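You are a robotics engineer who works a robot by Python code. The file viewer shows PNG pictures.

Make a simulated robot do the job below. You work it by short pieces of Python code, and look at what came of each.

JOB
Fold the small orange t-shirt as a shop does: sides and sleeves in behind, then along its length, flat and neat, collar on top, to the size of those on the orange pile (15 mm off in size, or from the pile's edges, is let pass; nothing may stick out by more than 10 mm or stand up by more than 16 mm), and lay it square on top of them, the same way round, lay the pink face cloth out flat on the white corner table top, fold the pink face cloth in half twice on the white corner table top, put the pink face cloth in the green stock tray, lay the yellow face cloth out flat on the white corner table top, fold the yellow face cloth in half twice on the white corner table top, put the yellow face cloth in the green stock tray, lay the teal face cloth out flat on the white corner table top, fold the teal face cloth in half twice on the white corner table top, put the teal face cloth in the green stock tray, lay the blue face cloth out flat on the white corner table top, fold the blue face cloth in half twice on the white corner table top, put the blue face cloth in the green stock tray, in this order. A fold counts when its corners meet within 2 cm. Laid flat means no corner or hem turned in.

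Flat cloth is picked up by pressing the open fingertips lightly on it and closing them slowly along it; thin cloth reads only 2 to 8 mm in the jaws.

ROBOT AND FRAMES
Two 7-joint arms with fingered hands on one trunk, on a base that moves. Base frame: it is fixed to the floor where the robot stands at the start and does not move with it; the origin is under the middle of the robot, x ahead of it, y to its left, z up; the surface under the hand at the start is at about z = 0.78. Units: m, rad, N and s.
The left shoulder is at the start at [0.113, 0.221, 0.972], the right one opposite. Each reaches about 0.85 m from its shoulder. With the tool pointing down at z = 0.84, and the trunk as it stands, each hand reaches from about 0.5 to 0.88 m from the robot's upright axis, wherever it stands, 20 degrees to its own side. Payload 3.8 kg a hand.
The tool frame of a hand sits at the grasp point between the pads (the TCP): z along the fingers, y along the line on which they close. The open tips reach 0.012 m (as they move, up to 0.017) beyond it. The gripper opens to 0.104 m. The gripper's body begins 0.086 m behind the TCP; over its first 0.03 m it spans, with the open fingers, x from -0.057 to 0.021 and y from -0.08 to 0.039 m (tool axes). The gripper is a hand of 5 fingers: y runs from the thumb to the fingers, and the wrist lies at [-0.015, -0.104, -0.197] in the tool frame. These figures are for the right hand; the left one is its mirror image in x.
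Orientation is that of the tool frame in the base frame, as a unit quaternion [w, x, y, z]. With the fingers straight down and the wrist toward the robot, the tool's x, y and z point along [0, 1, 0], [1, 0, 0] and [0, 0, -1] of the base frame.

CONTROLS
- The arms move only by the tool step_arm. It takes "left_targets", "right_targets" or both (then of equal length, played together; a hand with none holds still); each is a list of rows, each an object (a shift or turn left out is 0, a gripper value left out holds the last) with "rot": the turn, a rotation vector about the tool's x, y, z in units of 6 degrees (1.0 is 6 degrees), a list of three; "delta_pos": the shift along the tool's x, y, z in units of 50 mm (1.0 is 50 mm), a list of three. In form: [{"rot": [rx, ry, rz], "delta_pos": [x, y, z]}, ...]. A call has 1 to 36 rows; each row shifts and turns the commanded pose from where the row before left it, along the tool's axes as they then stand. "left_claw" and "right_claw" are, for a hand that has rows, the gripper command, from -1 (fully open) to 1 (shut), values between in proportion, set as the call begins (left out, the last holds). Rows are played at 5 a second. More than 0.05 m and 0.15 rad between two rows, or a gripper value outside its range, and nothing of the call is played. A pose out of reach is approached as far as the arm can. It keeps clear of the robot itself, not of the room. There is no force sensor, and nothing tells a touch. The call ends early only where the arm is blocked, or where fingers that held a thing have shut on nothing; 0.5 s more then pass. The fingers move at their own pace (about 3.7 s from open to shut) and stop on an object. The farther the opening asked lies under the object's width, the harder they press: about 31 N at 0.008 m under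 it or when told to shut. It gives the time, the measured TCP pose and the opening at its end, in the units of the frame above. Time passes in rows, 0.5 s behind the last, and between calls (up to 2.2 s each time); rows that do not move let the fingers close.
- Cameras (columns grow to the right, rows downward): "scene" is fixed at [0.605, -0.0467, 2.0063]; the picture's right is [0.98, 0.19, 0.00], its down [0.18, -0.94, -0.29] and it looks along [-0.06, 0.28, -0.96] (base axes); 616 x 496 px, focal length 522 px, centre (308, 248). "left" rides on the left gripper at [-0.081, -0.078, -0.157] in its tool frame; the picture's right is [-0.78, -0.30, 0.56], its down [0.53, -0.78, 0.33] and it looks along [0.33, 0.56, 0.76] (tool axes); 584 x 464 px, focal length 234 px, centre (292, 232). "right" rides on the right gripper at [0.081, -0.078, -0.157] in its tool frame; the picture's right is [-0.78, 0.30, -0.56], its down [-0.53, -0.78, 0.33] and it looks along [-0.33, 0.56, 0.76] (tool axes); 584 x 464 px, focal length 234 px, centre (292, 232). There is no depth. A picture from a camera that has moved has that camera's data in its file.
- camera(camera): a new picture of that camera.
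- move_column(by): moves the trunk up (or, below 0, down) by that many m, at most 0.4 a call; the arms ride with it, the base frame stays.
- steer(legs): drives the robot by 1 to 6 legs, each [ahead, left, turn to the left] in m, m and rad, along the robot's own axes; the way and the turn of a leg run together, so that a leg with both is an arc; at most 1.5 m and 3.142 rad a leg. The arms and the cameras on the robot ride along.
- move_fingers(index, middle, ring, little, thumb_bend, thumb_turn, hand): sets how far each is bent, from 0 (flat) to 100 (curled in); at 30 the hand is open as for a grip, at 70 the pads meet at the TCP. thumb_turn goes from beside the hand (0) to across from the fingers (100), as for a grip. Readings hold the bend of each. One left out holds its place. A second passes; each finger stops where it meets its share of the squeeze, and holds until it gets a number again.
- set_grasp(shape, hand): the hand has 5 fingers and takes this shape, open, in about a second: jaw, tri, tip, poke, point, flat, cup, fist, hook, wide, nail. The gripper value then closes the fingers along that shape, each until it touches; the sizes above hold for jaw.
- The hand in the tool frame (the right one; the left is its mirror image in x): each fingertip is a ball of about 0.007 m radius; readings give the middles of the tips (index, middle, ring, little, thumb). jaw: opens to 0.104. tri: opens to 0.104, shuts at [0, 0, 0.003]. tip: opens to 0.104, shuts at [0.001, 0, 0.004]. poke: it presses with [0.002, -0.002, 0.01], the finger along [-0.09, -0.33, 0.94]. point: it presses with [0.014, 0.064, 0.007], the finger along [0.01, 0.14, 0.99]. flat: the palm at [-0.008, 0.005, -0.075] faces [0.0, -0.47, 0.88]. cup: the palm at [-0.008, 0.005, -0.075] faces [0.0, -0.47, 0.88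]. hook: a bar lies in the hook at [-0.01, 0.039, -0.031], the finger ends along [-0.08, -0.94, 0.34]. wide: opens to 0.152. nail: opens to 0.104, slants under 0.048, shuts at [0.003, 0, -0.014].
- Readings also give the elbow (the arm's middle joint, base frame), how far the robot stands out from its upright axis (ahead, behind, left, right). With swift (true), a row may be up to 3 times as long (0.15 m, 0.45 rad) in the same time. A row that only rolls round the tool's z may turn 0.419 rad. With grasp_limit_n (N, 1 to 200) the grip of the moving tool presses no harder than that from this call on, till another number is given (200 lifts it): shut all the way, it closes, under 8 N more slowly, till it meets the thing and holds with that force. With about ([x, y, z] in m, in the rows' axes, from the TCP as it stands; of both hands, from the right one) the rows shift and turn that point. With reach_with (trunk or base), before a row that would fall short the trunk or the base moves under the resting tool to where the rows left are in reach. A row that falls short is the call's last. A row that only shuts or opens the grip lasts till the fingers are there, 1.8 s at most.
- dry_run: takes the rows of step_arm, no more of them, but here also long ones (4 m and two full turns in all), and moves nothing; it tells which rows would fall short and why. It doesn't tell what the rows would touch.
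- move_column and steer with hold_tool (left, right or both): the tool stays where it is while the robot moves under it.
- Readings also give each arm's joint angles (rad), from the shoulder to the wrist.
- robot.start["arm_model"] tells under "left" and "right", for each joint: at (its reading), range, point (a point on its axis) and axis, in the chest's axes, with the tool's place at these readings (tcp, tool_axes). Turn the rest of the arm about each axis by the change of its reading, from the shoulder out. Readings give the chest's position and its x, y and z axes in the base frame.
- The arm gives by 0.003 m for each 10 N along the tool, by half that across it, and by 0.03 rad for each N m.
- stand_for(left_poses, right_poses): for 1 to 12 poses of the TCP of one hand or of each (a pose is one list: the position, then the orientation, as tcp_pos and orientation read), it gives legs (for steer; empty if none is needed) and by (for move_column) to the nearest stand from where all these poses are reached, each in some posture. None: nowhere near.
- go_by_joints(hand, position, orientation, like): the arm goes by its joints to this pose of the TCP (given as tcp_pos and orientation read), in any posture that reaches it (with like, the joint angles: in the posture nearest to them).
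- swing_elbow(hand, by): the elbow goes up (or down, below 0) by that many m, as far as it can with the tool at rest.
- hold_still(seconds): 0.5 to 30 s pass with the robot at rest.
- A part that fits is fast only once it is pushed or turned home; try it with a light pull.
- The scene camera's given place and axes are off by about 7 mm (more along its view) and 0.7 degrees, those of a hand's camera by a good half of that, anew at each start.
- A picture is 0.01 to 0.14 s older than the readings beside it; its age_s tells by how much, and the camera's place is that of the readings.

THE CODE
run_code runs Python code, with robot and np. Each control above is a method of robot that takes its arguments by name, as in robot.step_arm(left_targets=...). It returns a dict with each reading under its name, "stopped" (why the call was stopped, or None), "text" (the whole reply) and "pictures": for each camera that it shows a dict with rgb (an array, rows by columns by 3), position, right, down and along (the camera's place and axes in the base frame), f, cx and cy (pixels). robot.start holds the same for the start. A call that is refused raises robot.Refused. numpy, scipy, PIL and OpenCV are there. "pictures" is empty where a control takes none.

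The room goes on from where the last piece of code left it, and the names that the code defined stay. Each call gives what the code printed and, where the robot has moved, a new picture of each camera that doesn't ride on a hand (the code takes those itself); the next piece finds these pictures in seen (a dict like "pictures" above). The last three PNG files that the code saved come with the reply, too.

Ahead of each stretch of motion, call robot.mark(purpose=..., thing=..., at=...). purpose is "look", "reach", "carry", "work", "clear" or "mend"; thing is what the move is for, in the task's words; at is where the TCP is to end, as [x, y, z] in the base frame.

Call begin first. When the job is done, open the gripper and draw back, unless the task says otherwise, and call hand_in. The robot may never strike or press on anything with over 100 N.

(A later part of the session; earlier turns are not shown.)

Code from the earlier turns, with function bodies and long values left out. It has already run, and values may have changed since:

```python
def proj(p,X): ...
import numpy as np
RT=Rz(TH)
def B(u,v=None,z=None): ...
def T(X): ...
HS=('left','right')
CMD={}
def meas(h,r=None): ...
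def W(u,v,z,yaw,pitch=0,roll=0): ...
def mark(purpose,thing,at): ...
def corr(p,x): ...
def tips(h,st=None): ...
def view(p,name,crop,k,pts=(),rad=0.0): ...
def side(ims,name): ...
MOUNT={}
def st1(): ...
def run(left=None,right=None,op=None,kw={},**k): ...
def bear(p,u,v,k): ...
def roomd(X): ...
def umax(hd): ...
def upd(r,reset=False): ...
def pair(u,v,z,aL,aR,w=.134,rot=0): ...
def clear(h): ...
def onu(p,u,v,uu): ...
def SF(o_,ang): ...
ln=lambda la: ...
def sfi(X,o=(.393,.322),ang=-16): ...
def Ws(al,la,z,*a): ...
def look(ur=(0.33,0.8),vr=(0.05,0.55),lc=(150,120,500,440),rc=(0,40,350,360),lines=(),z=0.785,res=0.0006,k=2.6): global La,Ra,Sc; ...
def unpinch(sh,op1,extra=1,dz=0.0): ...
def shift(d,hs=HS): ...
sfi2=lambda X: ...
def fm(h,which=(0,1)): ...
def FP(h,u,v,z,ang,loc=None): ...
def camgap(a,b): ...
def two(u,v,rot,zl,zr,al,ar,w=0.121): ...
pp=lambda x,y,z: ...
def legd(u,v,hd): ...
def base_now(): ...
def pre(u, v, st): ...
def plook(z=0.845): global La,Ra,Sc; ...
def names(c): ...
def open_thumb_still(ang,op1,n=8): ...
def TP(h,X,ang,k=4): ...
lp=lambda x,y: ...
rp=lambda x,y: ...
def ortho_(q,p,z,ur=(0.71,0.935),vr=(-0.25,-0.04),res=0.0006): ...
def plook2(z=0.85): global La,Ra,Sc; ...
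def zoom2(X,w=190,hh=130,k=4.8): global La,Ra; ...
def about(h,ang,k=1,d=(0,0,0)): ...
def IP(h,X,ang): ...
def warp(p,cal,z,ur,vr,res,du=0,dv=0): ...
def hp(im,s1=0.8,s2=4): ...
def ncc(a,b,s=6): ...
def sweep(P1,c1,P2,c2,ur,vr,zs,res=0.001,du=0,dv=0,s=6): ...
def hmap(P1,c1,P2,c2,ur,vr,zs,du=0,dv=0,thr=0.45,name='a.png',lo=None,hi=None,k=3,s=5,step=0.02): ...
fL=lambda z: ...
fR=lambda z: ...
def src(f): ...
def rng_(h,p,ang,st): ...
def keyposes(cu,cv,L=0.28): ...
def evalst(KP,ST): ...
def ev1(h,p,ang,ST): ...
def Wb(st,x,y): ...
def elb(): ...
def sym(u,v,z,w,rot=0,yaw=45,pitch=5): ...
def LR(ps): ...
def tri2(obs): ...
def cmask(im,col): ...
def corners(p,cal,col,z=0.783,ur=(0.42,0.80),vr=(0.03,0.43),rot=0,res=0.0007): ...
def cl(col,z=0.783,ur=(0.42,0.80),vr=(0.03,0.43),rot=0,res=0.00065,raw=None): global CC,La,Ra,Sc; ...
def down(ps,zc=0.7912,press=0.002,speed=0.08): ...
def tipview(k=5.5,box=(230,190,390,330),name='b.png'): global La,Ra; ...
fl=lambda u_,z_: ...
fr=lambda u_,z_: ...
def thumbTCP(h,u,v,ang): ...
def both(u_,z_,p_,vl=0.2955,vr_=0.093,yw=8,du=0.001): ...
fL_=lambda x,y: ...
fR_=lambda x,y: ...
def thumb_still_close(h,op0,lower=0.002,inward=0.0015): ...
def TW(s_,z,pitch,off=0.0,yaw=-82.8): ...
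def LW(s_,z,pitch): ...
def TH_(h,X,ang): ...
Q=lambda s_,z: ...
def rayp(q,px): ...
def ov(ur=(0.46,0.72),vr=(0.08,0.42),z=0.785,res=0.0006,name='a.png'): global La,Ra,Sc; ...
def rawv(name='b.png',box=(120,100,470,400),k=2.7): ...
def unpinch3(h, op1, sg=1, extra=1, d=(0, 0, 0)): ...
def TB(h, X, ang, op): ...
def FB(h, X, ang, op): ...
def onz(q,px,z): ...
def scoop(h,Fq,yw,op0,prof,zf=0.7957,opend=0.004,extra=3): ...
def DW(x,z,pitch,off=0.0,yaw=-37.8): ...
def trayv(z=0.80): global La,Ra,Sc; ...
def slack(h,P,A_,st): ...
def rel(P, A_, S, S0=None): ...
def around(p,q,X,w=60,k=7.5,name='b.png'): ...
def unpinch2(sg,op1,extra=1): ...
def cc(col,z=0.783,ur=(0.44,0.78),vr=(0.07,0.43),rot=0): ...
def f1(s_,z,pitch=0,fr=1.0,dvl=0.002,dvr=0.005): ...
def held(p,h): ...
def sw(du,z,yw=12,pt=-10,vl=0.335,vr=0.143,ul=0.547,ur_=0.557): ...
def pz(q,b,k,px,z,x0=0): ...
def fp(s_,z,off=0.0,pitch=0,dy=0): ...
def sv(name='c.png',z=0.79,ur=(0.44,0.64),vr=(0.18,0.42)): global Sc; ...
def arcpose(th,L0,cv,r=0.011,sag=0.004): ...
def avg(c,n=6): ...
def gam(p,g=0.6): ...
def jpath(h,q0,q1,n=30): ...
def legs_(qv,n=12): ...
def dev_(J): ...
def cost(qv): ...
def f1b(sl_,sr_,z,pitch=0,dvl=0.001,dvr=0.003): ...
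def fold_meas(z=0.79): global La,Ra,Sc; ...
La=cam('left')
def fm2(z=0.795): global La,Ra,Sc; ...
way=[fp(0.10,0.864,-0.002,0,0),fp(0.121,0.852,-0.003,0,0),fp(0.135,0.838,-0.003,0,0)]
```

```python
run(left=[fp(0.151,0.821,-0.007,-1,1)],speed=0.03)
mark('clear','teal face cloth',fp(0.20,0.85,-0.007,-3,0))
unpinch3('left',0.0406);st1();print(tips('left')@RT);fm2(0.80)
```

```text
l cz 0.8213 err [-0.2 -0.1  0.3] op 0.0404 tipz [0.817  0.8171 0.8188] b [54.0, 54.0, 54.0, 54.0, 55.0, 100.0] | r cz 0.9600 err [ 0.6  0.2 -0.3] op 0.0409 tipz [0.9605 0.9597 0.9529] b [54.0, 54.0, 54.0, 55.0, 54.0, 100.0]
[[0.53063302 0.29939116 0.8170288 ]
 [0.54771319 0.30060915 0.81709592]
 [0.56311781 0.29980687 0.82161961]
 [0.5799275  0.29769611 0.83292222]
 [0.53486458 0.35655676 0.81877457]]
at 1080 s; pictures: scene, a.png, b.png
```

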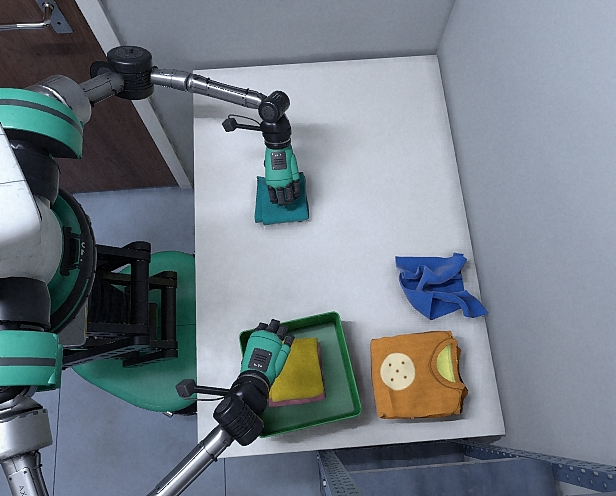

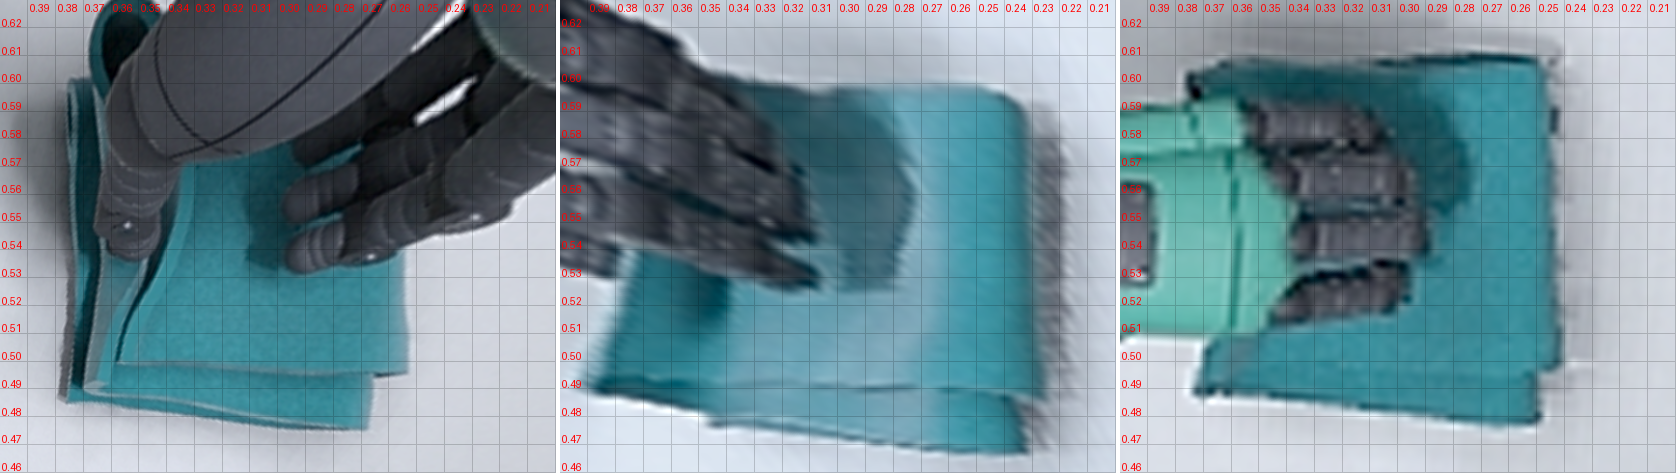

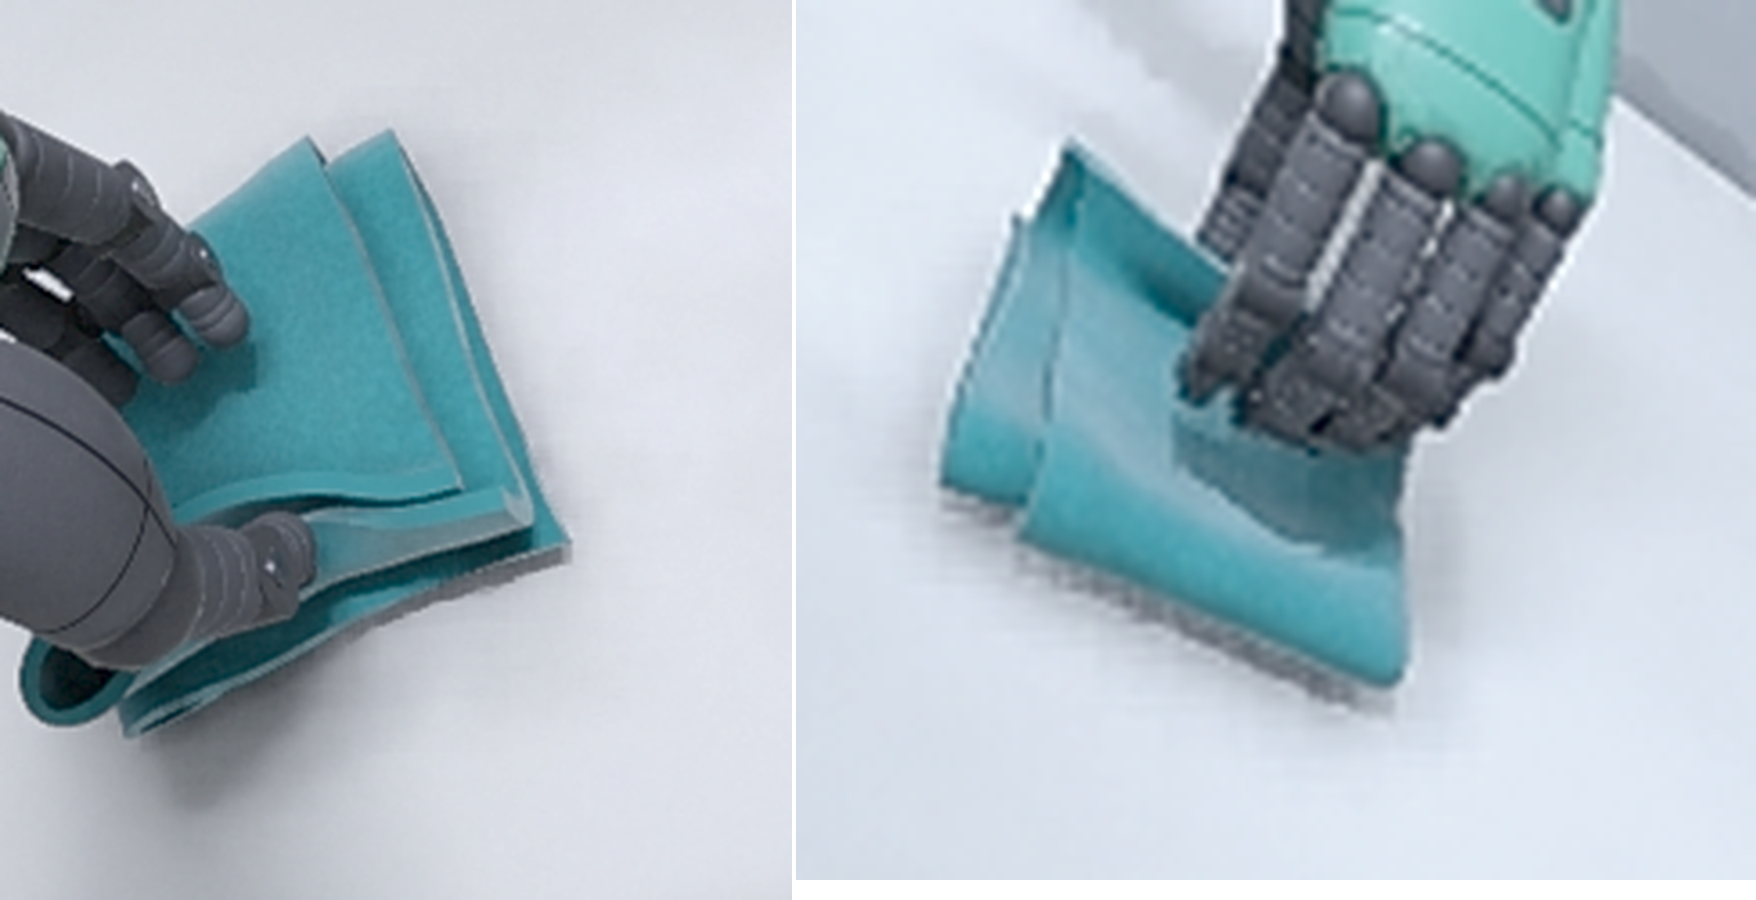

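```python
pl=T(CMD['left'][0])
run(left=[W(pl[0],pl[1]+0.022,0.822,-89,-2,0),W(pl[0]-0.002,pl[1]+0.038,0.832,-86,-2,0),W(pl[0]-0.01,pl[1]+0.035,0.852,-78,-2,0)],speed=0.06);st1();elb()
fm2(0.795)
qL=corr(La,MOUNT['left']);X=B(np.array([0.49,0.365,0.79]));a_=proj(qL,X);bL=(int(a_[0])-35,int(a_[1])-35,int(a_[0])+35,int(a_[1])+35);print(bL)
La=avg('left',6);view(gam(La,0.55),'c.png',bL,12)
```

```text
l cz 0.8520 err [-0.4 -1.1 -0.1] op 0.0404 tipz [0.8469 0.8469 0.8496] b [54.0, 54.0, 54.0, 54.0, 55.0, 100.0] | r cz 0.9600 err [ 0.5  0.2 -0.3] op 0.0409 tipz [0.9605 0.9597 0.9529] b [54.0, 54.0, 54.0, 55.0, 54.0, 100.0]
l elbow [0.211 0.569 1.04 ] r elbow [ 0.189 -0.392  1.143]
(326, 236, 396, 306)
at 1082 s; pictures: scene, a.png, b.png, c.png
```

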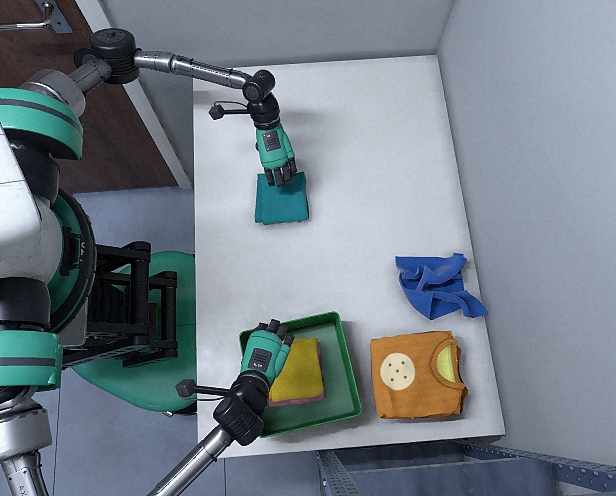

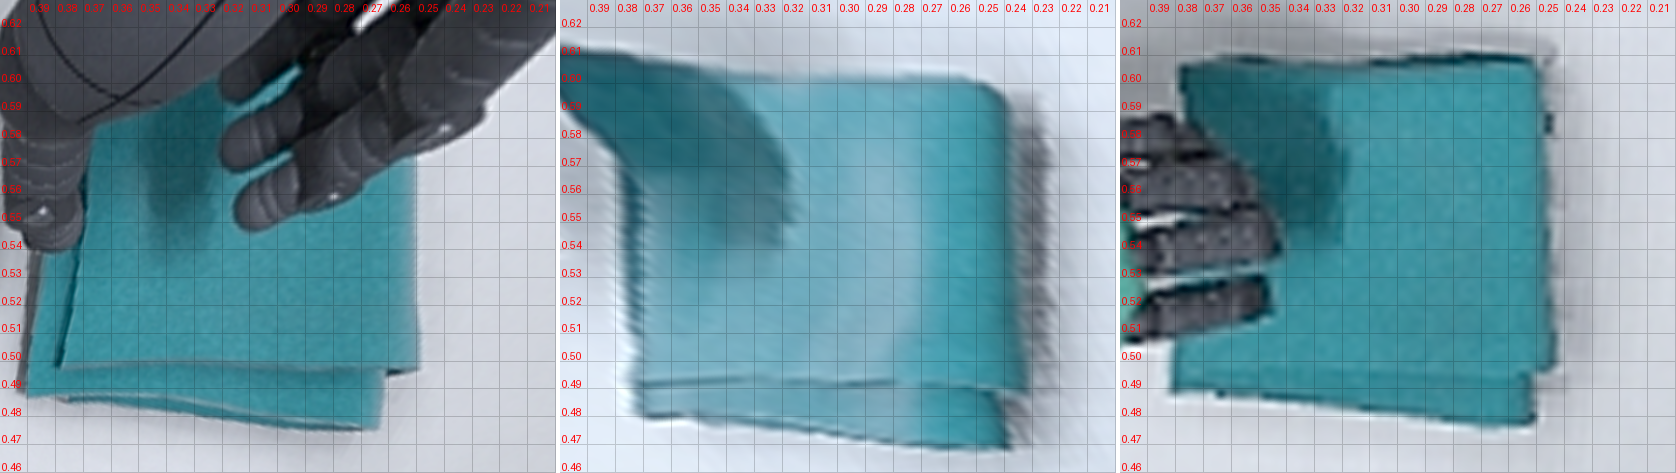

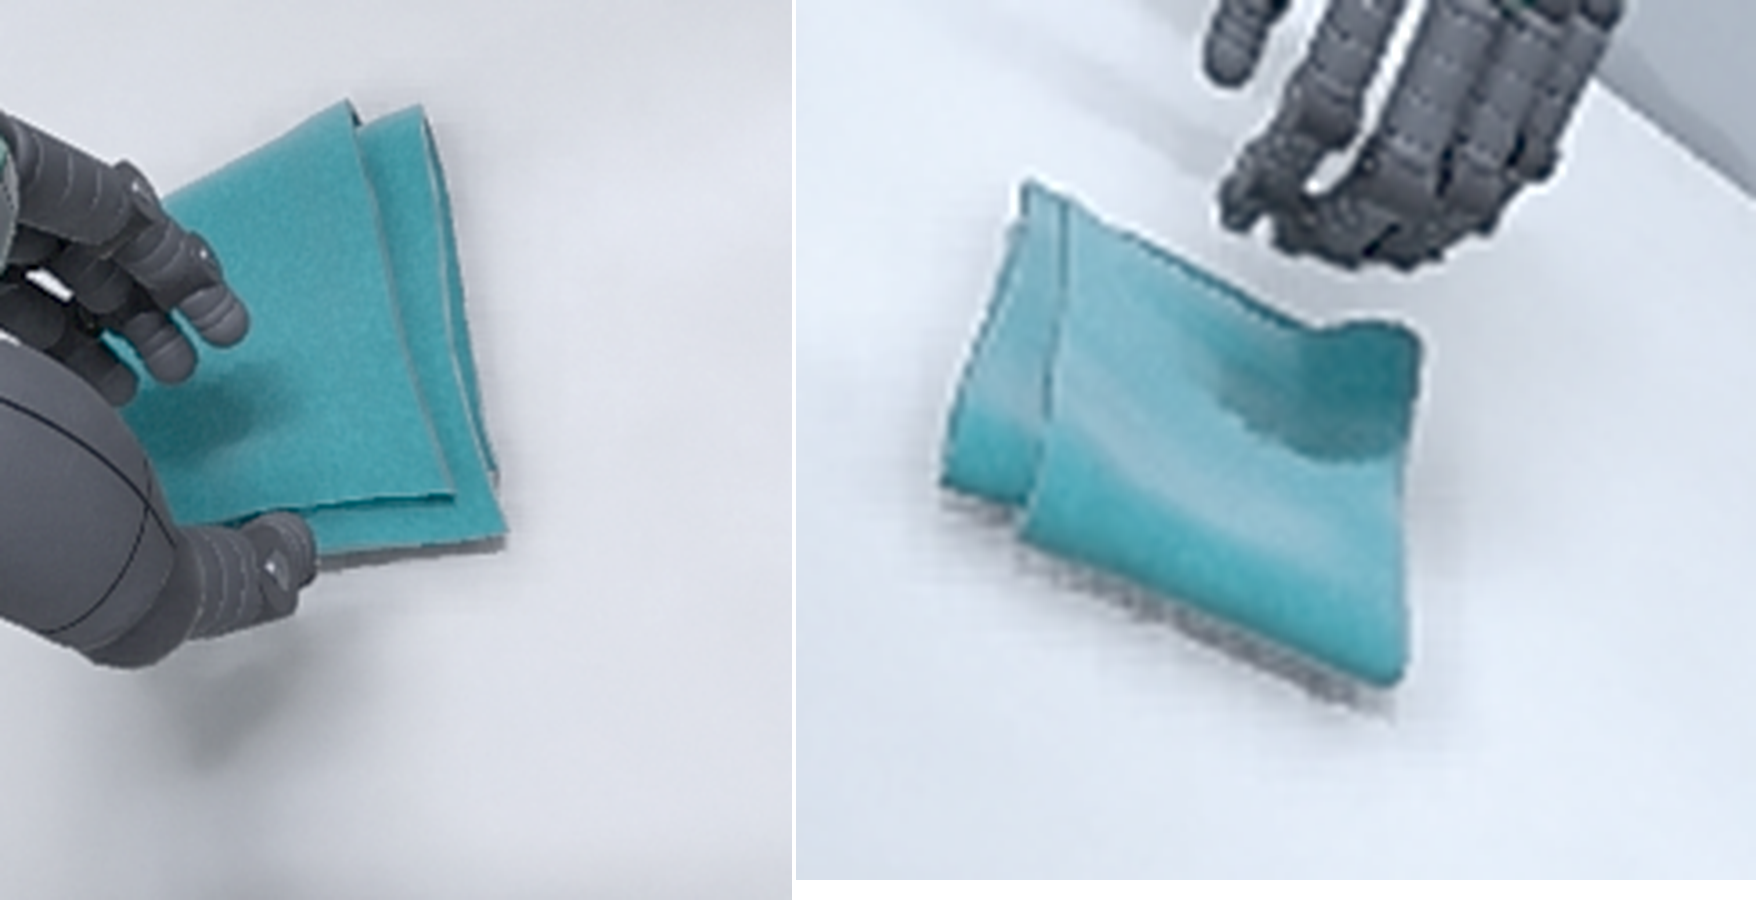

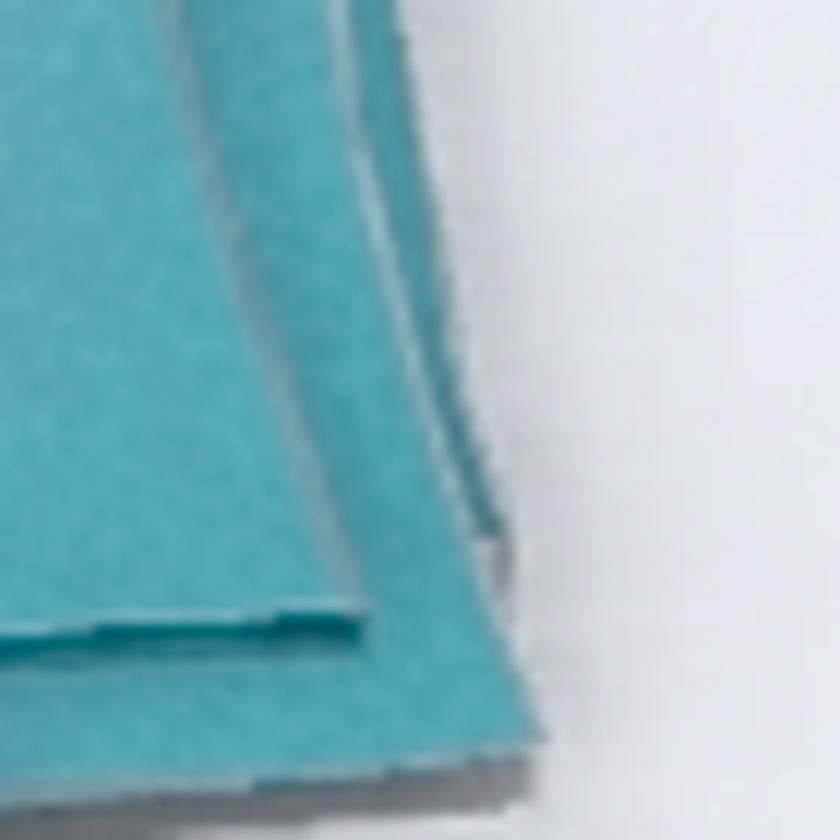

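```python
ERR={h:meas(h)[0]-CMD[h][0] for h in HS}
Fq=np.array([0.536,0.340]);yw=-89
g=FB('left',(*Fq,0.8025),(yw,13.5,0),0.045)
mark('mend','teal face cloth',g)
run(left=[FB('left',(Fq[0]-0.002,Fq[1]+0.001,0.825),(-85,9,0),0.045),g],speed=0.05,op={'left':0.045});st1();elb();print((tips('left')@RT).round(4))
La=avg('left',3);Ra=avg('right',2)
side([view(gam(La,0.6),'b.png',(230,190,400,340),5.5),view(gam(Ra,0.6),'b.png',(200,85,320,195),7.5)],'b.png')
```

```text
l cz 0.8000 err [-0.3 -0.3  0.6] op 0.0437 tipz [0.8031 0.8035 0.7905] b [53.0, 53.0, 53.0, 53.0, 53.0, 100.0] | r cz 0.9600 err [ 0.6  0.3 -0.3] op 0.0409 tipz [0.9605 0.9597 0.9529] b [54.0, 54.0, 54.0, 55.0, 54.0, 100.0]
l elbow [0.22  0.546 1.01 ] r elbow [ 0.189 -0.392  1.144]
[[0.5277 0.3413 0.8031]
 [0.5447 0.3423 0.8035]
 [0.5602 0.3423 0.8078]
 [0.576  0.3426 0.8201]
 [0.533  0.3995 0.7905]]
at 1084 s; pictures: scene, b.png
```

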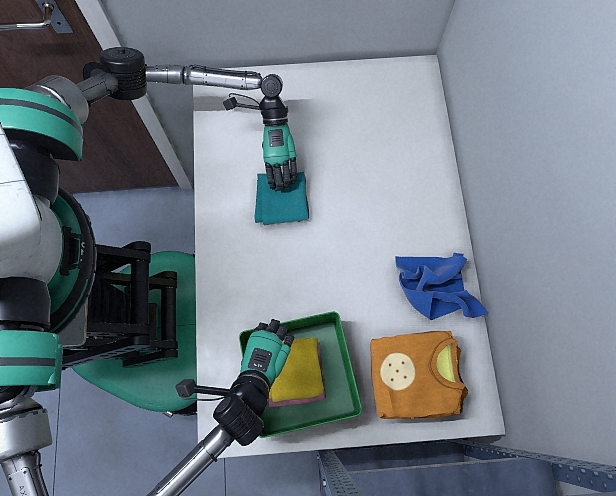

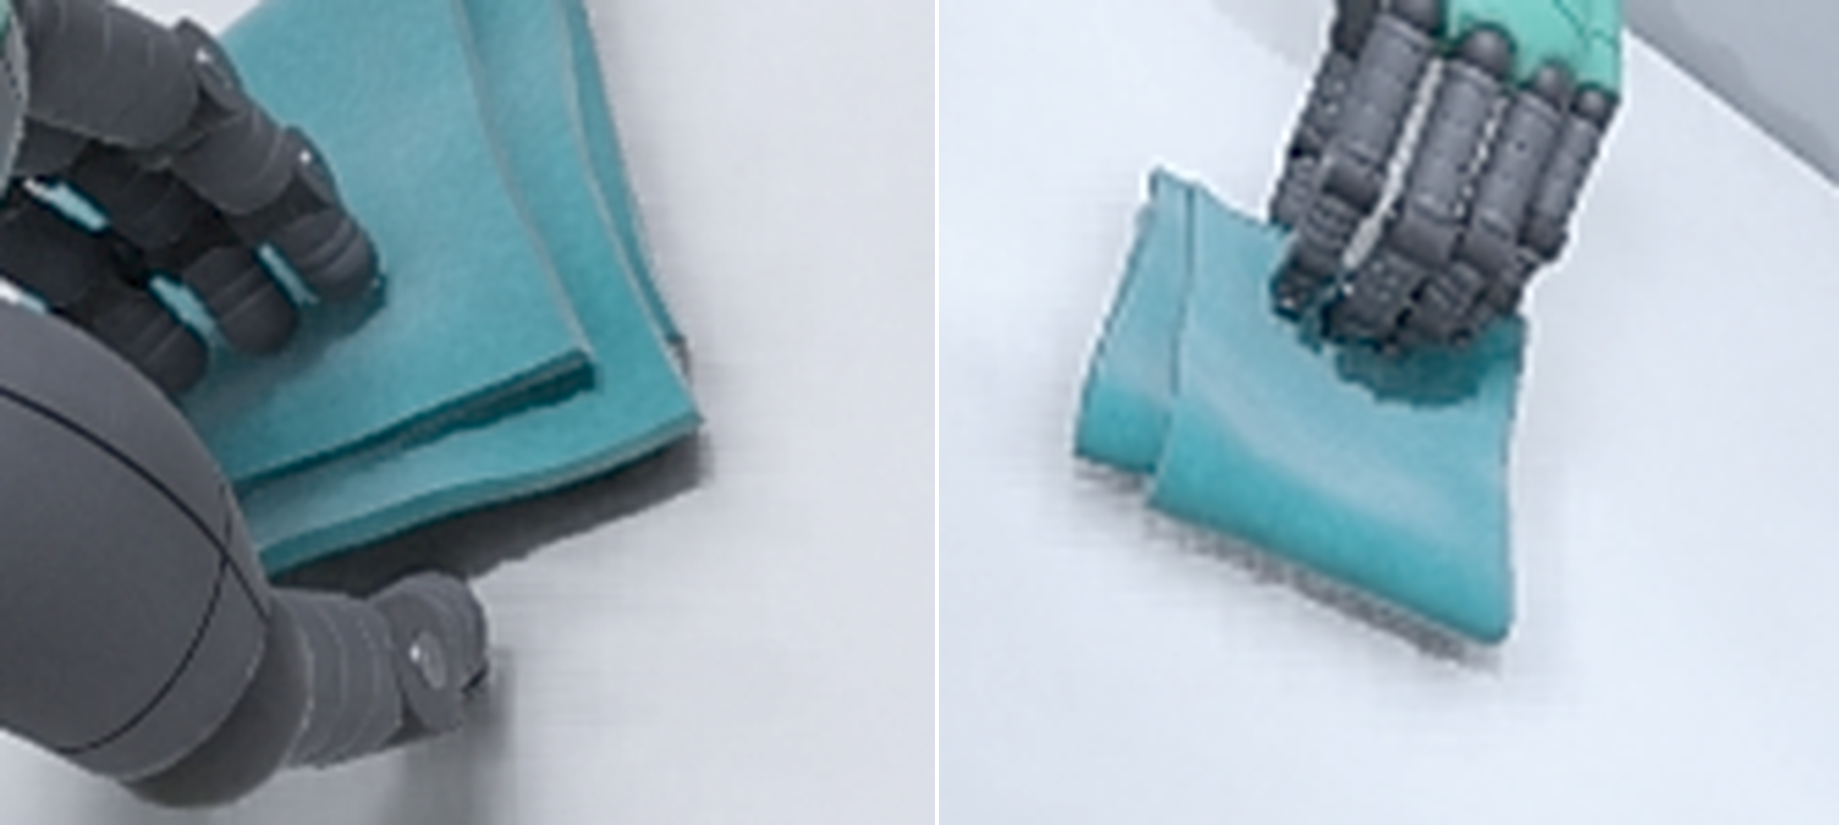

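```python
PROF3=[(0.060,13.5),(0.0544,16.5),(0.0488,15.5),(0.0432,11),(0.0376,7),(0.032,4),(0.015,3)]
scoop('left',Fq,yw,0.045,PROF3,zf=0.8025);st1();print((tips('left')@RT).round(4))
La=avg('left',3);Ra=avg('right',2)
side([view(gam(La,0.6),'b.png',(230,190,400,340),5.5),view(gam(Ra,0.6),'b.png',(200,85,320,195),7.5)],'b.png')
```

```text
l cz 0.8066 err [-0.3  0.1  0.5] op 0.0 tipz [0.8037 0.8023 0.8008] b [69.0, 71.0, 72.0, 72.0, 70.0, 100.0] | r cz 0.9600 err [ 0.5  0.2 -0.3] op 0.0409 tipz [0.9605 0.9597 0.9529] b [54.0, 54.0, 54.0, 55.0, 54.0, 100.0]
[[0.5265 0.3475 0.8037]
 [0.5457 0.3489 0.8023]
 [0.5604 0.3512 0.8076]
 [0.5767 0.35   0.8187]
 [0.5332 0.3623 0.8008]]
at 1087 s; pictures: scene, b.png
```

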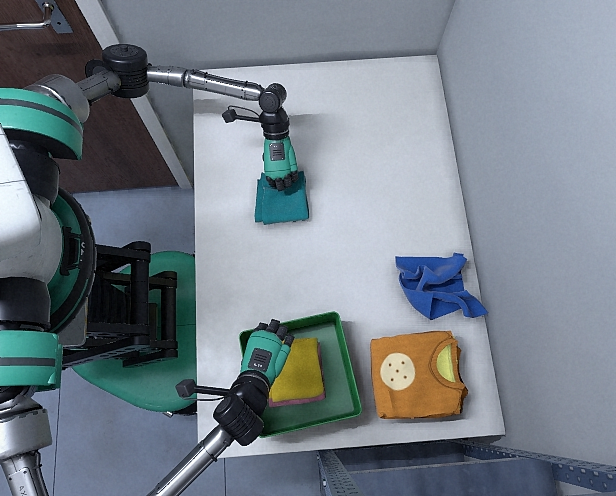

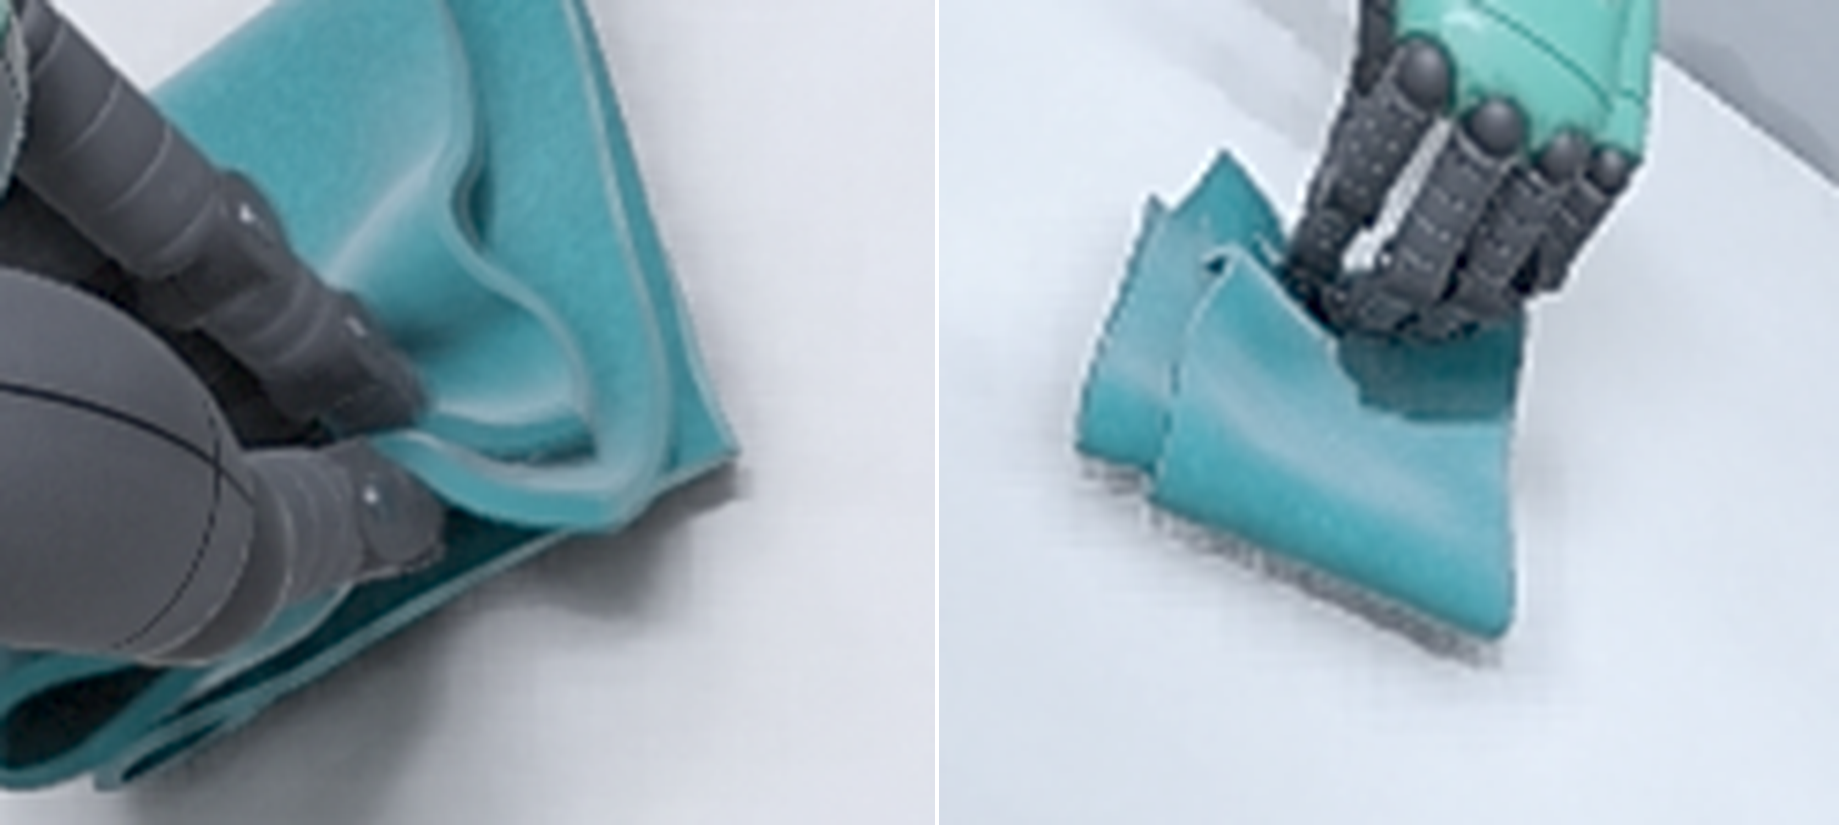

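```python
P1=T(CMD['left'][0]);print(P1);u_=P1[0]
run(left=[W(u_,0.347,0.834,yw,3,0),W(u_,0.323,0.866,yw,3,0),W(u_,0.292,0.886,yw,2,0),W(u_,0.265,0.891,yw,0,0)],speed=0.07);st1();fm2()
```

```text
[0.53374782 0.35074883 0.80655668]
l cz 0.8910 err [ 0.1 -0.6 -0.6] op 0.0 tipz [0.8865 0.8855 0.887 ] b [68.0, 71.0, 72.0, 72.0, 70.0, 100.0] | r cz 0.9600 err [ 0.7  0.1 -0.4] op 0.0409 tipz [0.9604 0.9596 0.9528] b [54.0, 54.0, 54.0, 55.0, 54.0, 100.0]
at 1089 s; pictures: scene, a.png, b.png
```

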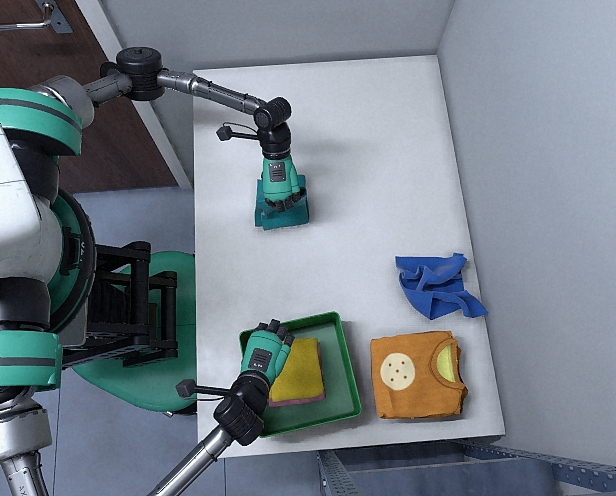

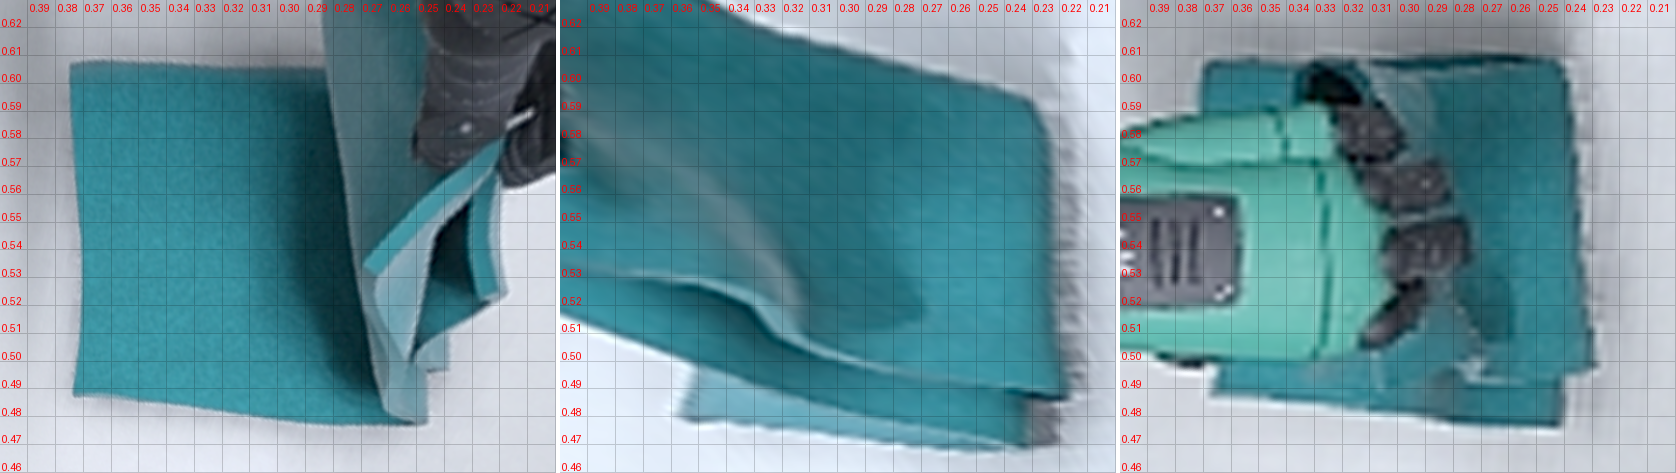

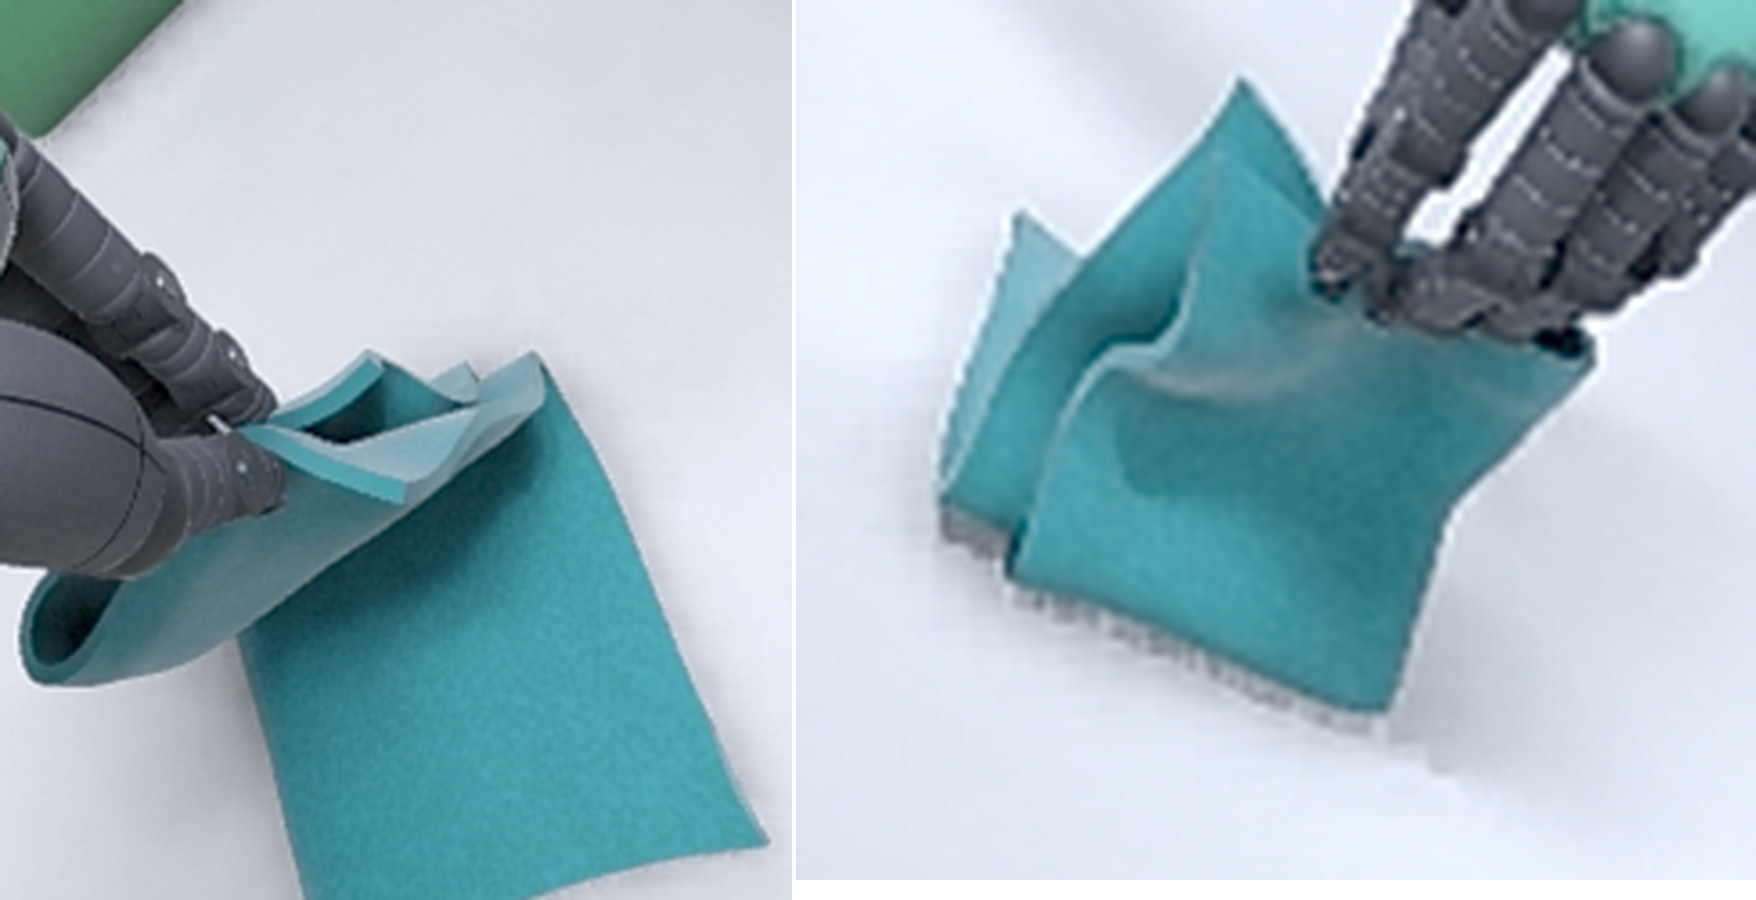

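```python
mark('work','teal face cloth',W(u_,0.338,0.81,yw,3,0))
run(left=[W(u_,0.292,0.879,yw,1,0),W(u_,0.316,0.856,yw,2,0),W(u_,0.331,0.829,yw,3,0)],speed=0.06);st1();fm2()
```

```text
l cz 0.8290 err [-0.9 -0.3  0.3] op 0.0 tipz [0.8256 0.8245 0.8253] b [68.0, 71.0, 72.0, 72.0, 70.0, 100.0] | r cz 0.9600 err [ 0.7  0.3 -0.3] op 0.0409 tipz [0.9605 0.9597 0.9529] b [54.0, 54.0, 54.0, 55.0, 54.0, 100.0]
at 1091 s; pictures: scene, a.png, b.png
```

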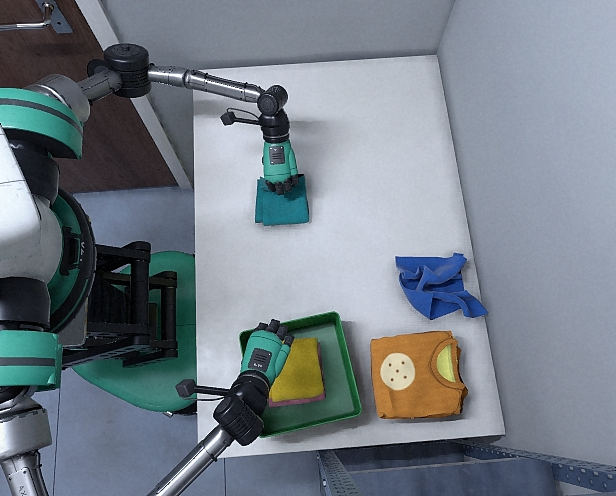

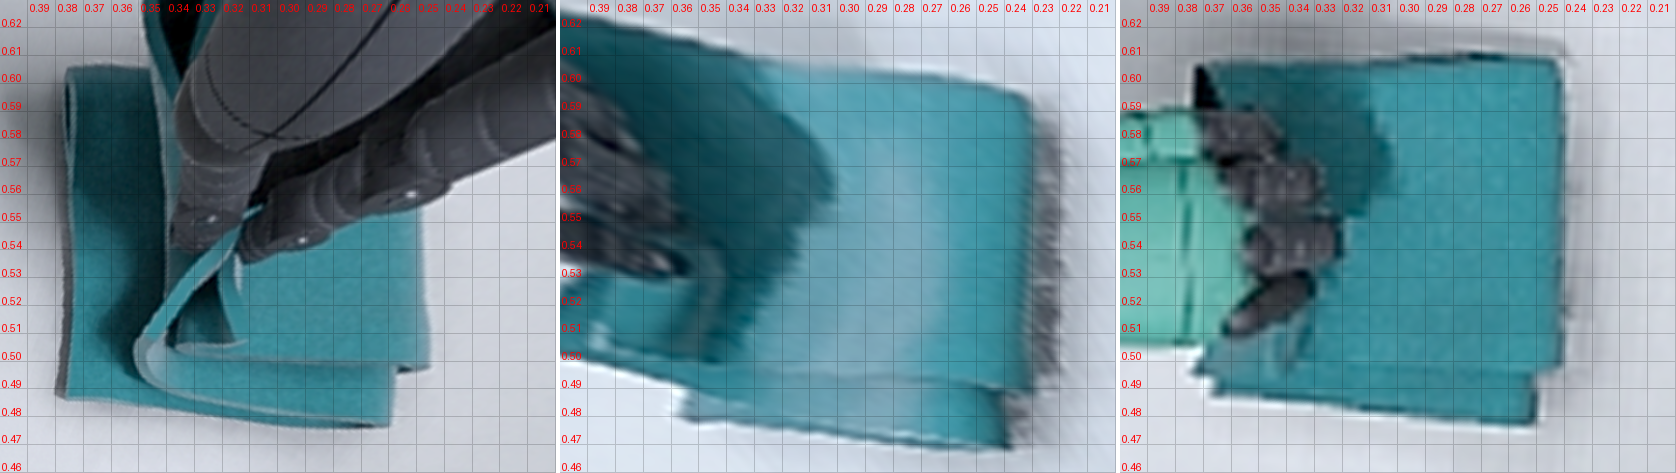

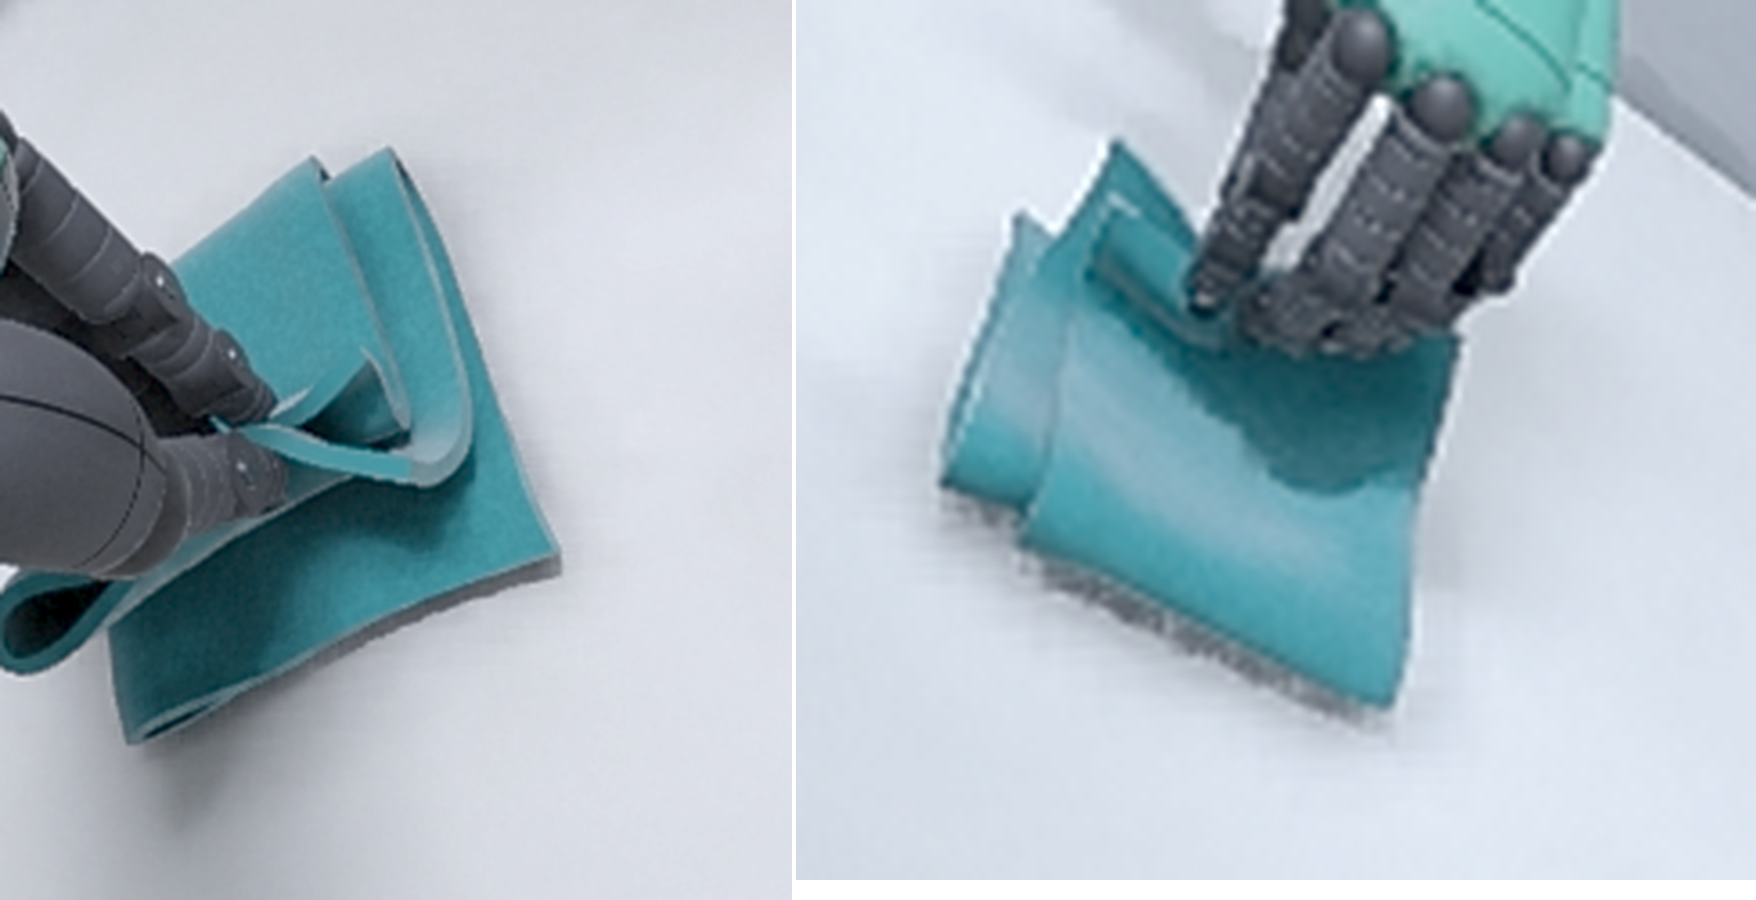

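```python
mark('mend','teal face cloth',W(u_,0.313,0.833,yw+5,15,0))
run(left=[W(u_,0.312,0.86,yw,3,0),W(u_,0.28,0.884,yw+2,3,0),W(u_,0.248,0.886,yw+5,3,0)],speed=0.08)
i0=sv(z=0.795,ur=(0.46,0.63),vr=(0.20,0.40))
run(left=[W(u_,0.272,0.873,yw+6,10,0),W(u_,0.297,0.853,yw+6,15,0),W(u_,0.313,0.833,yw+6,15,0)],speed=0.06);st1();elb();fm2();i0.save('c.png')
```

```text
l cz 0.8330 err [0.4 0.  0.1] op 0.0 tipz [0.8294 0.8288 0.8268] b [68.0, 71.0, 72.0, 72.0, 70.0, 100.0] | r cz 0.9600 err [ 0.7  0.3 -0.3] op 0.0409 tipz [0.9605 0.9597 0.9529] b [54.0, 54.0, 54.0, 55.0, 54.0, 100.0]
l elbow [0.212 0.548 1.007] r elbow [ 0.189 -0.391  1.144]
at 1096 s; pictures: scene, a.png, b.png, c.png
```

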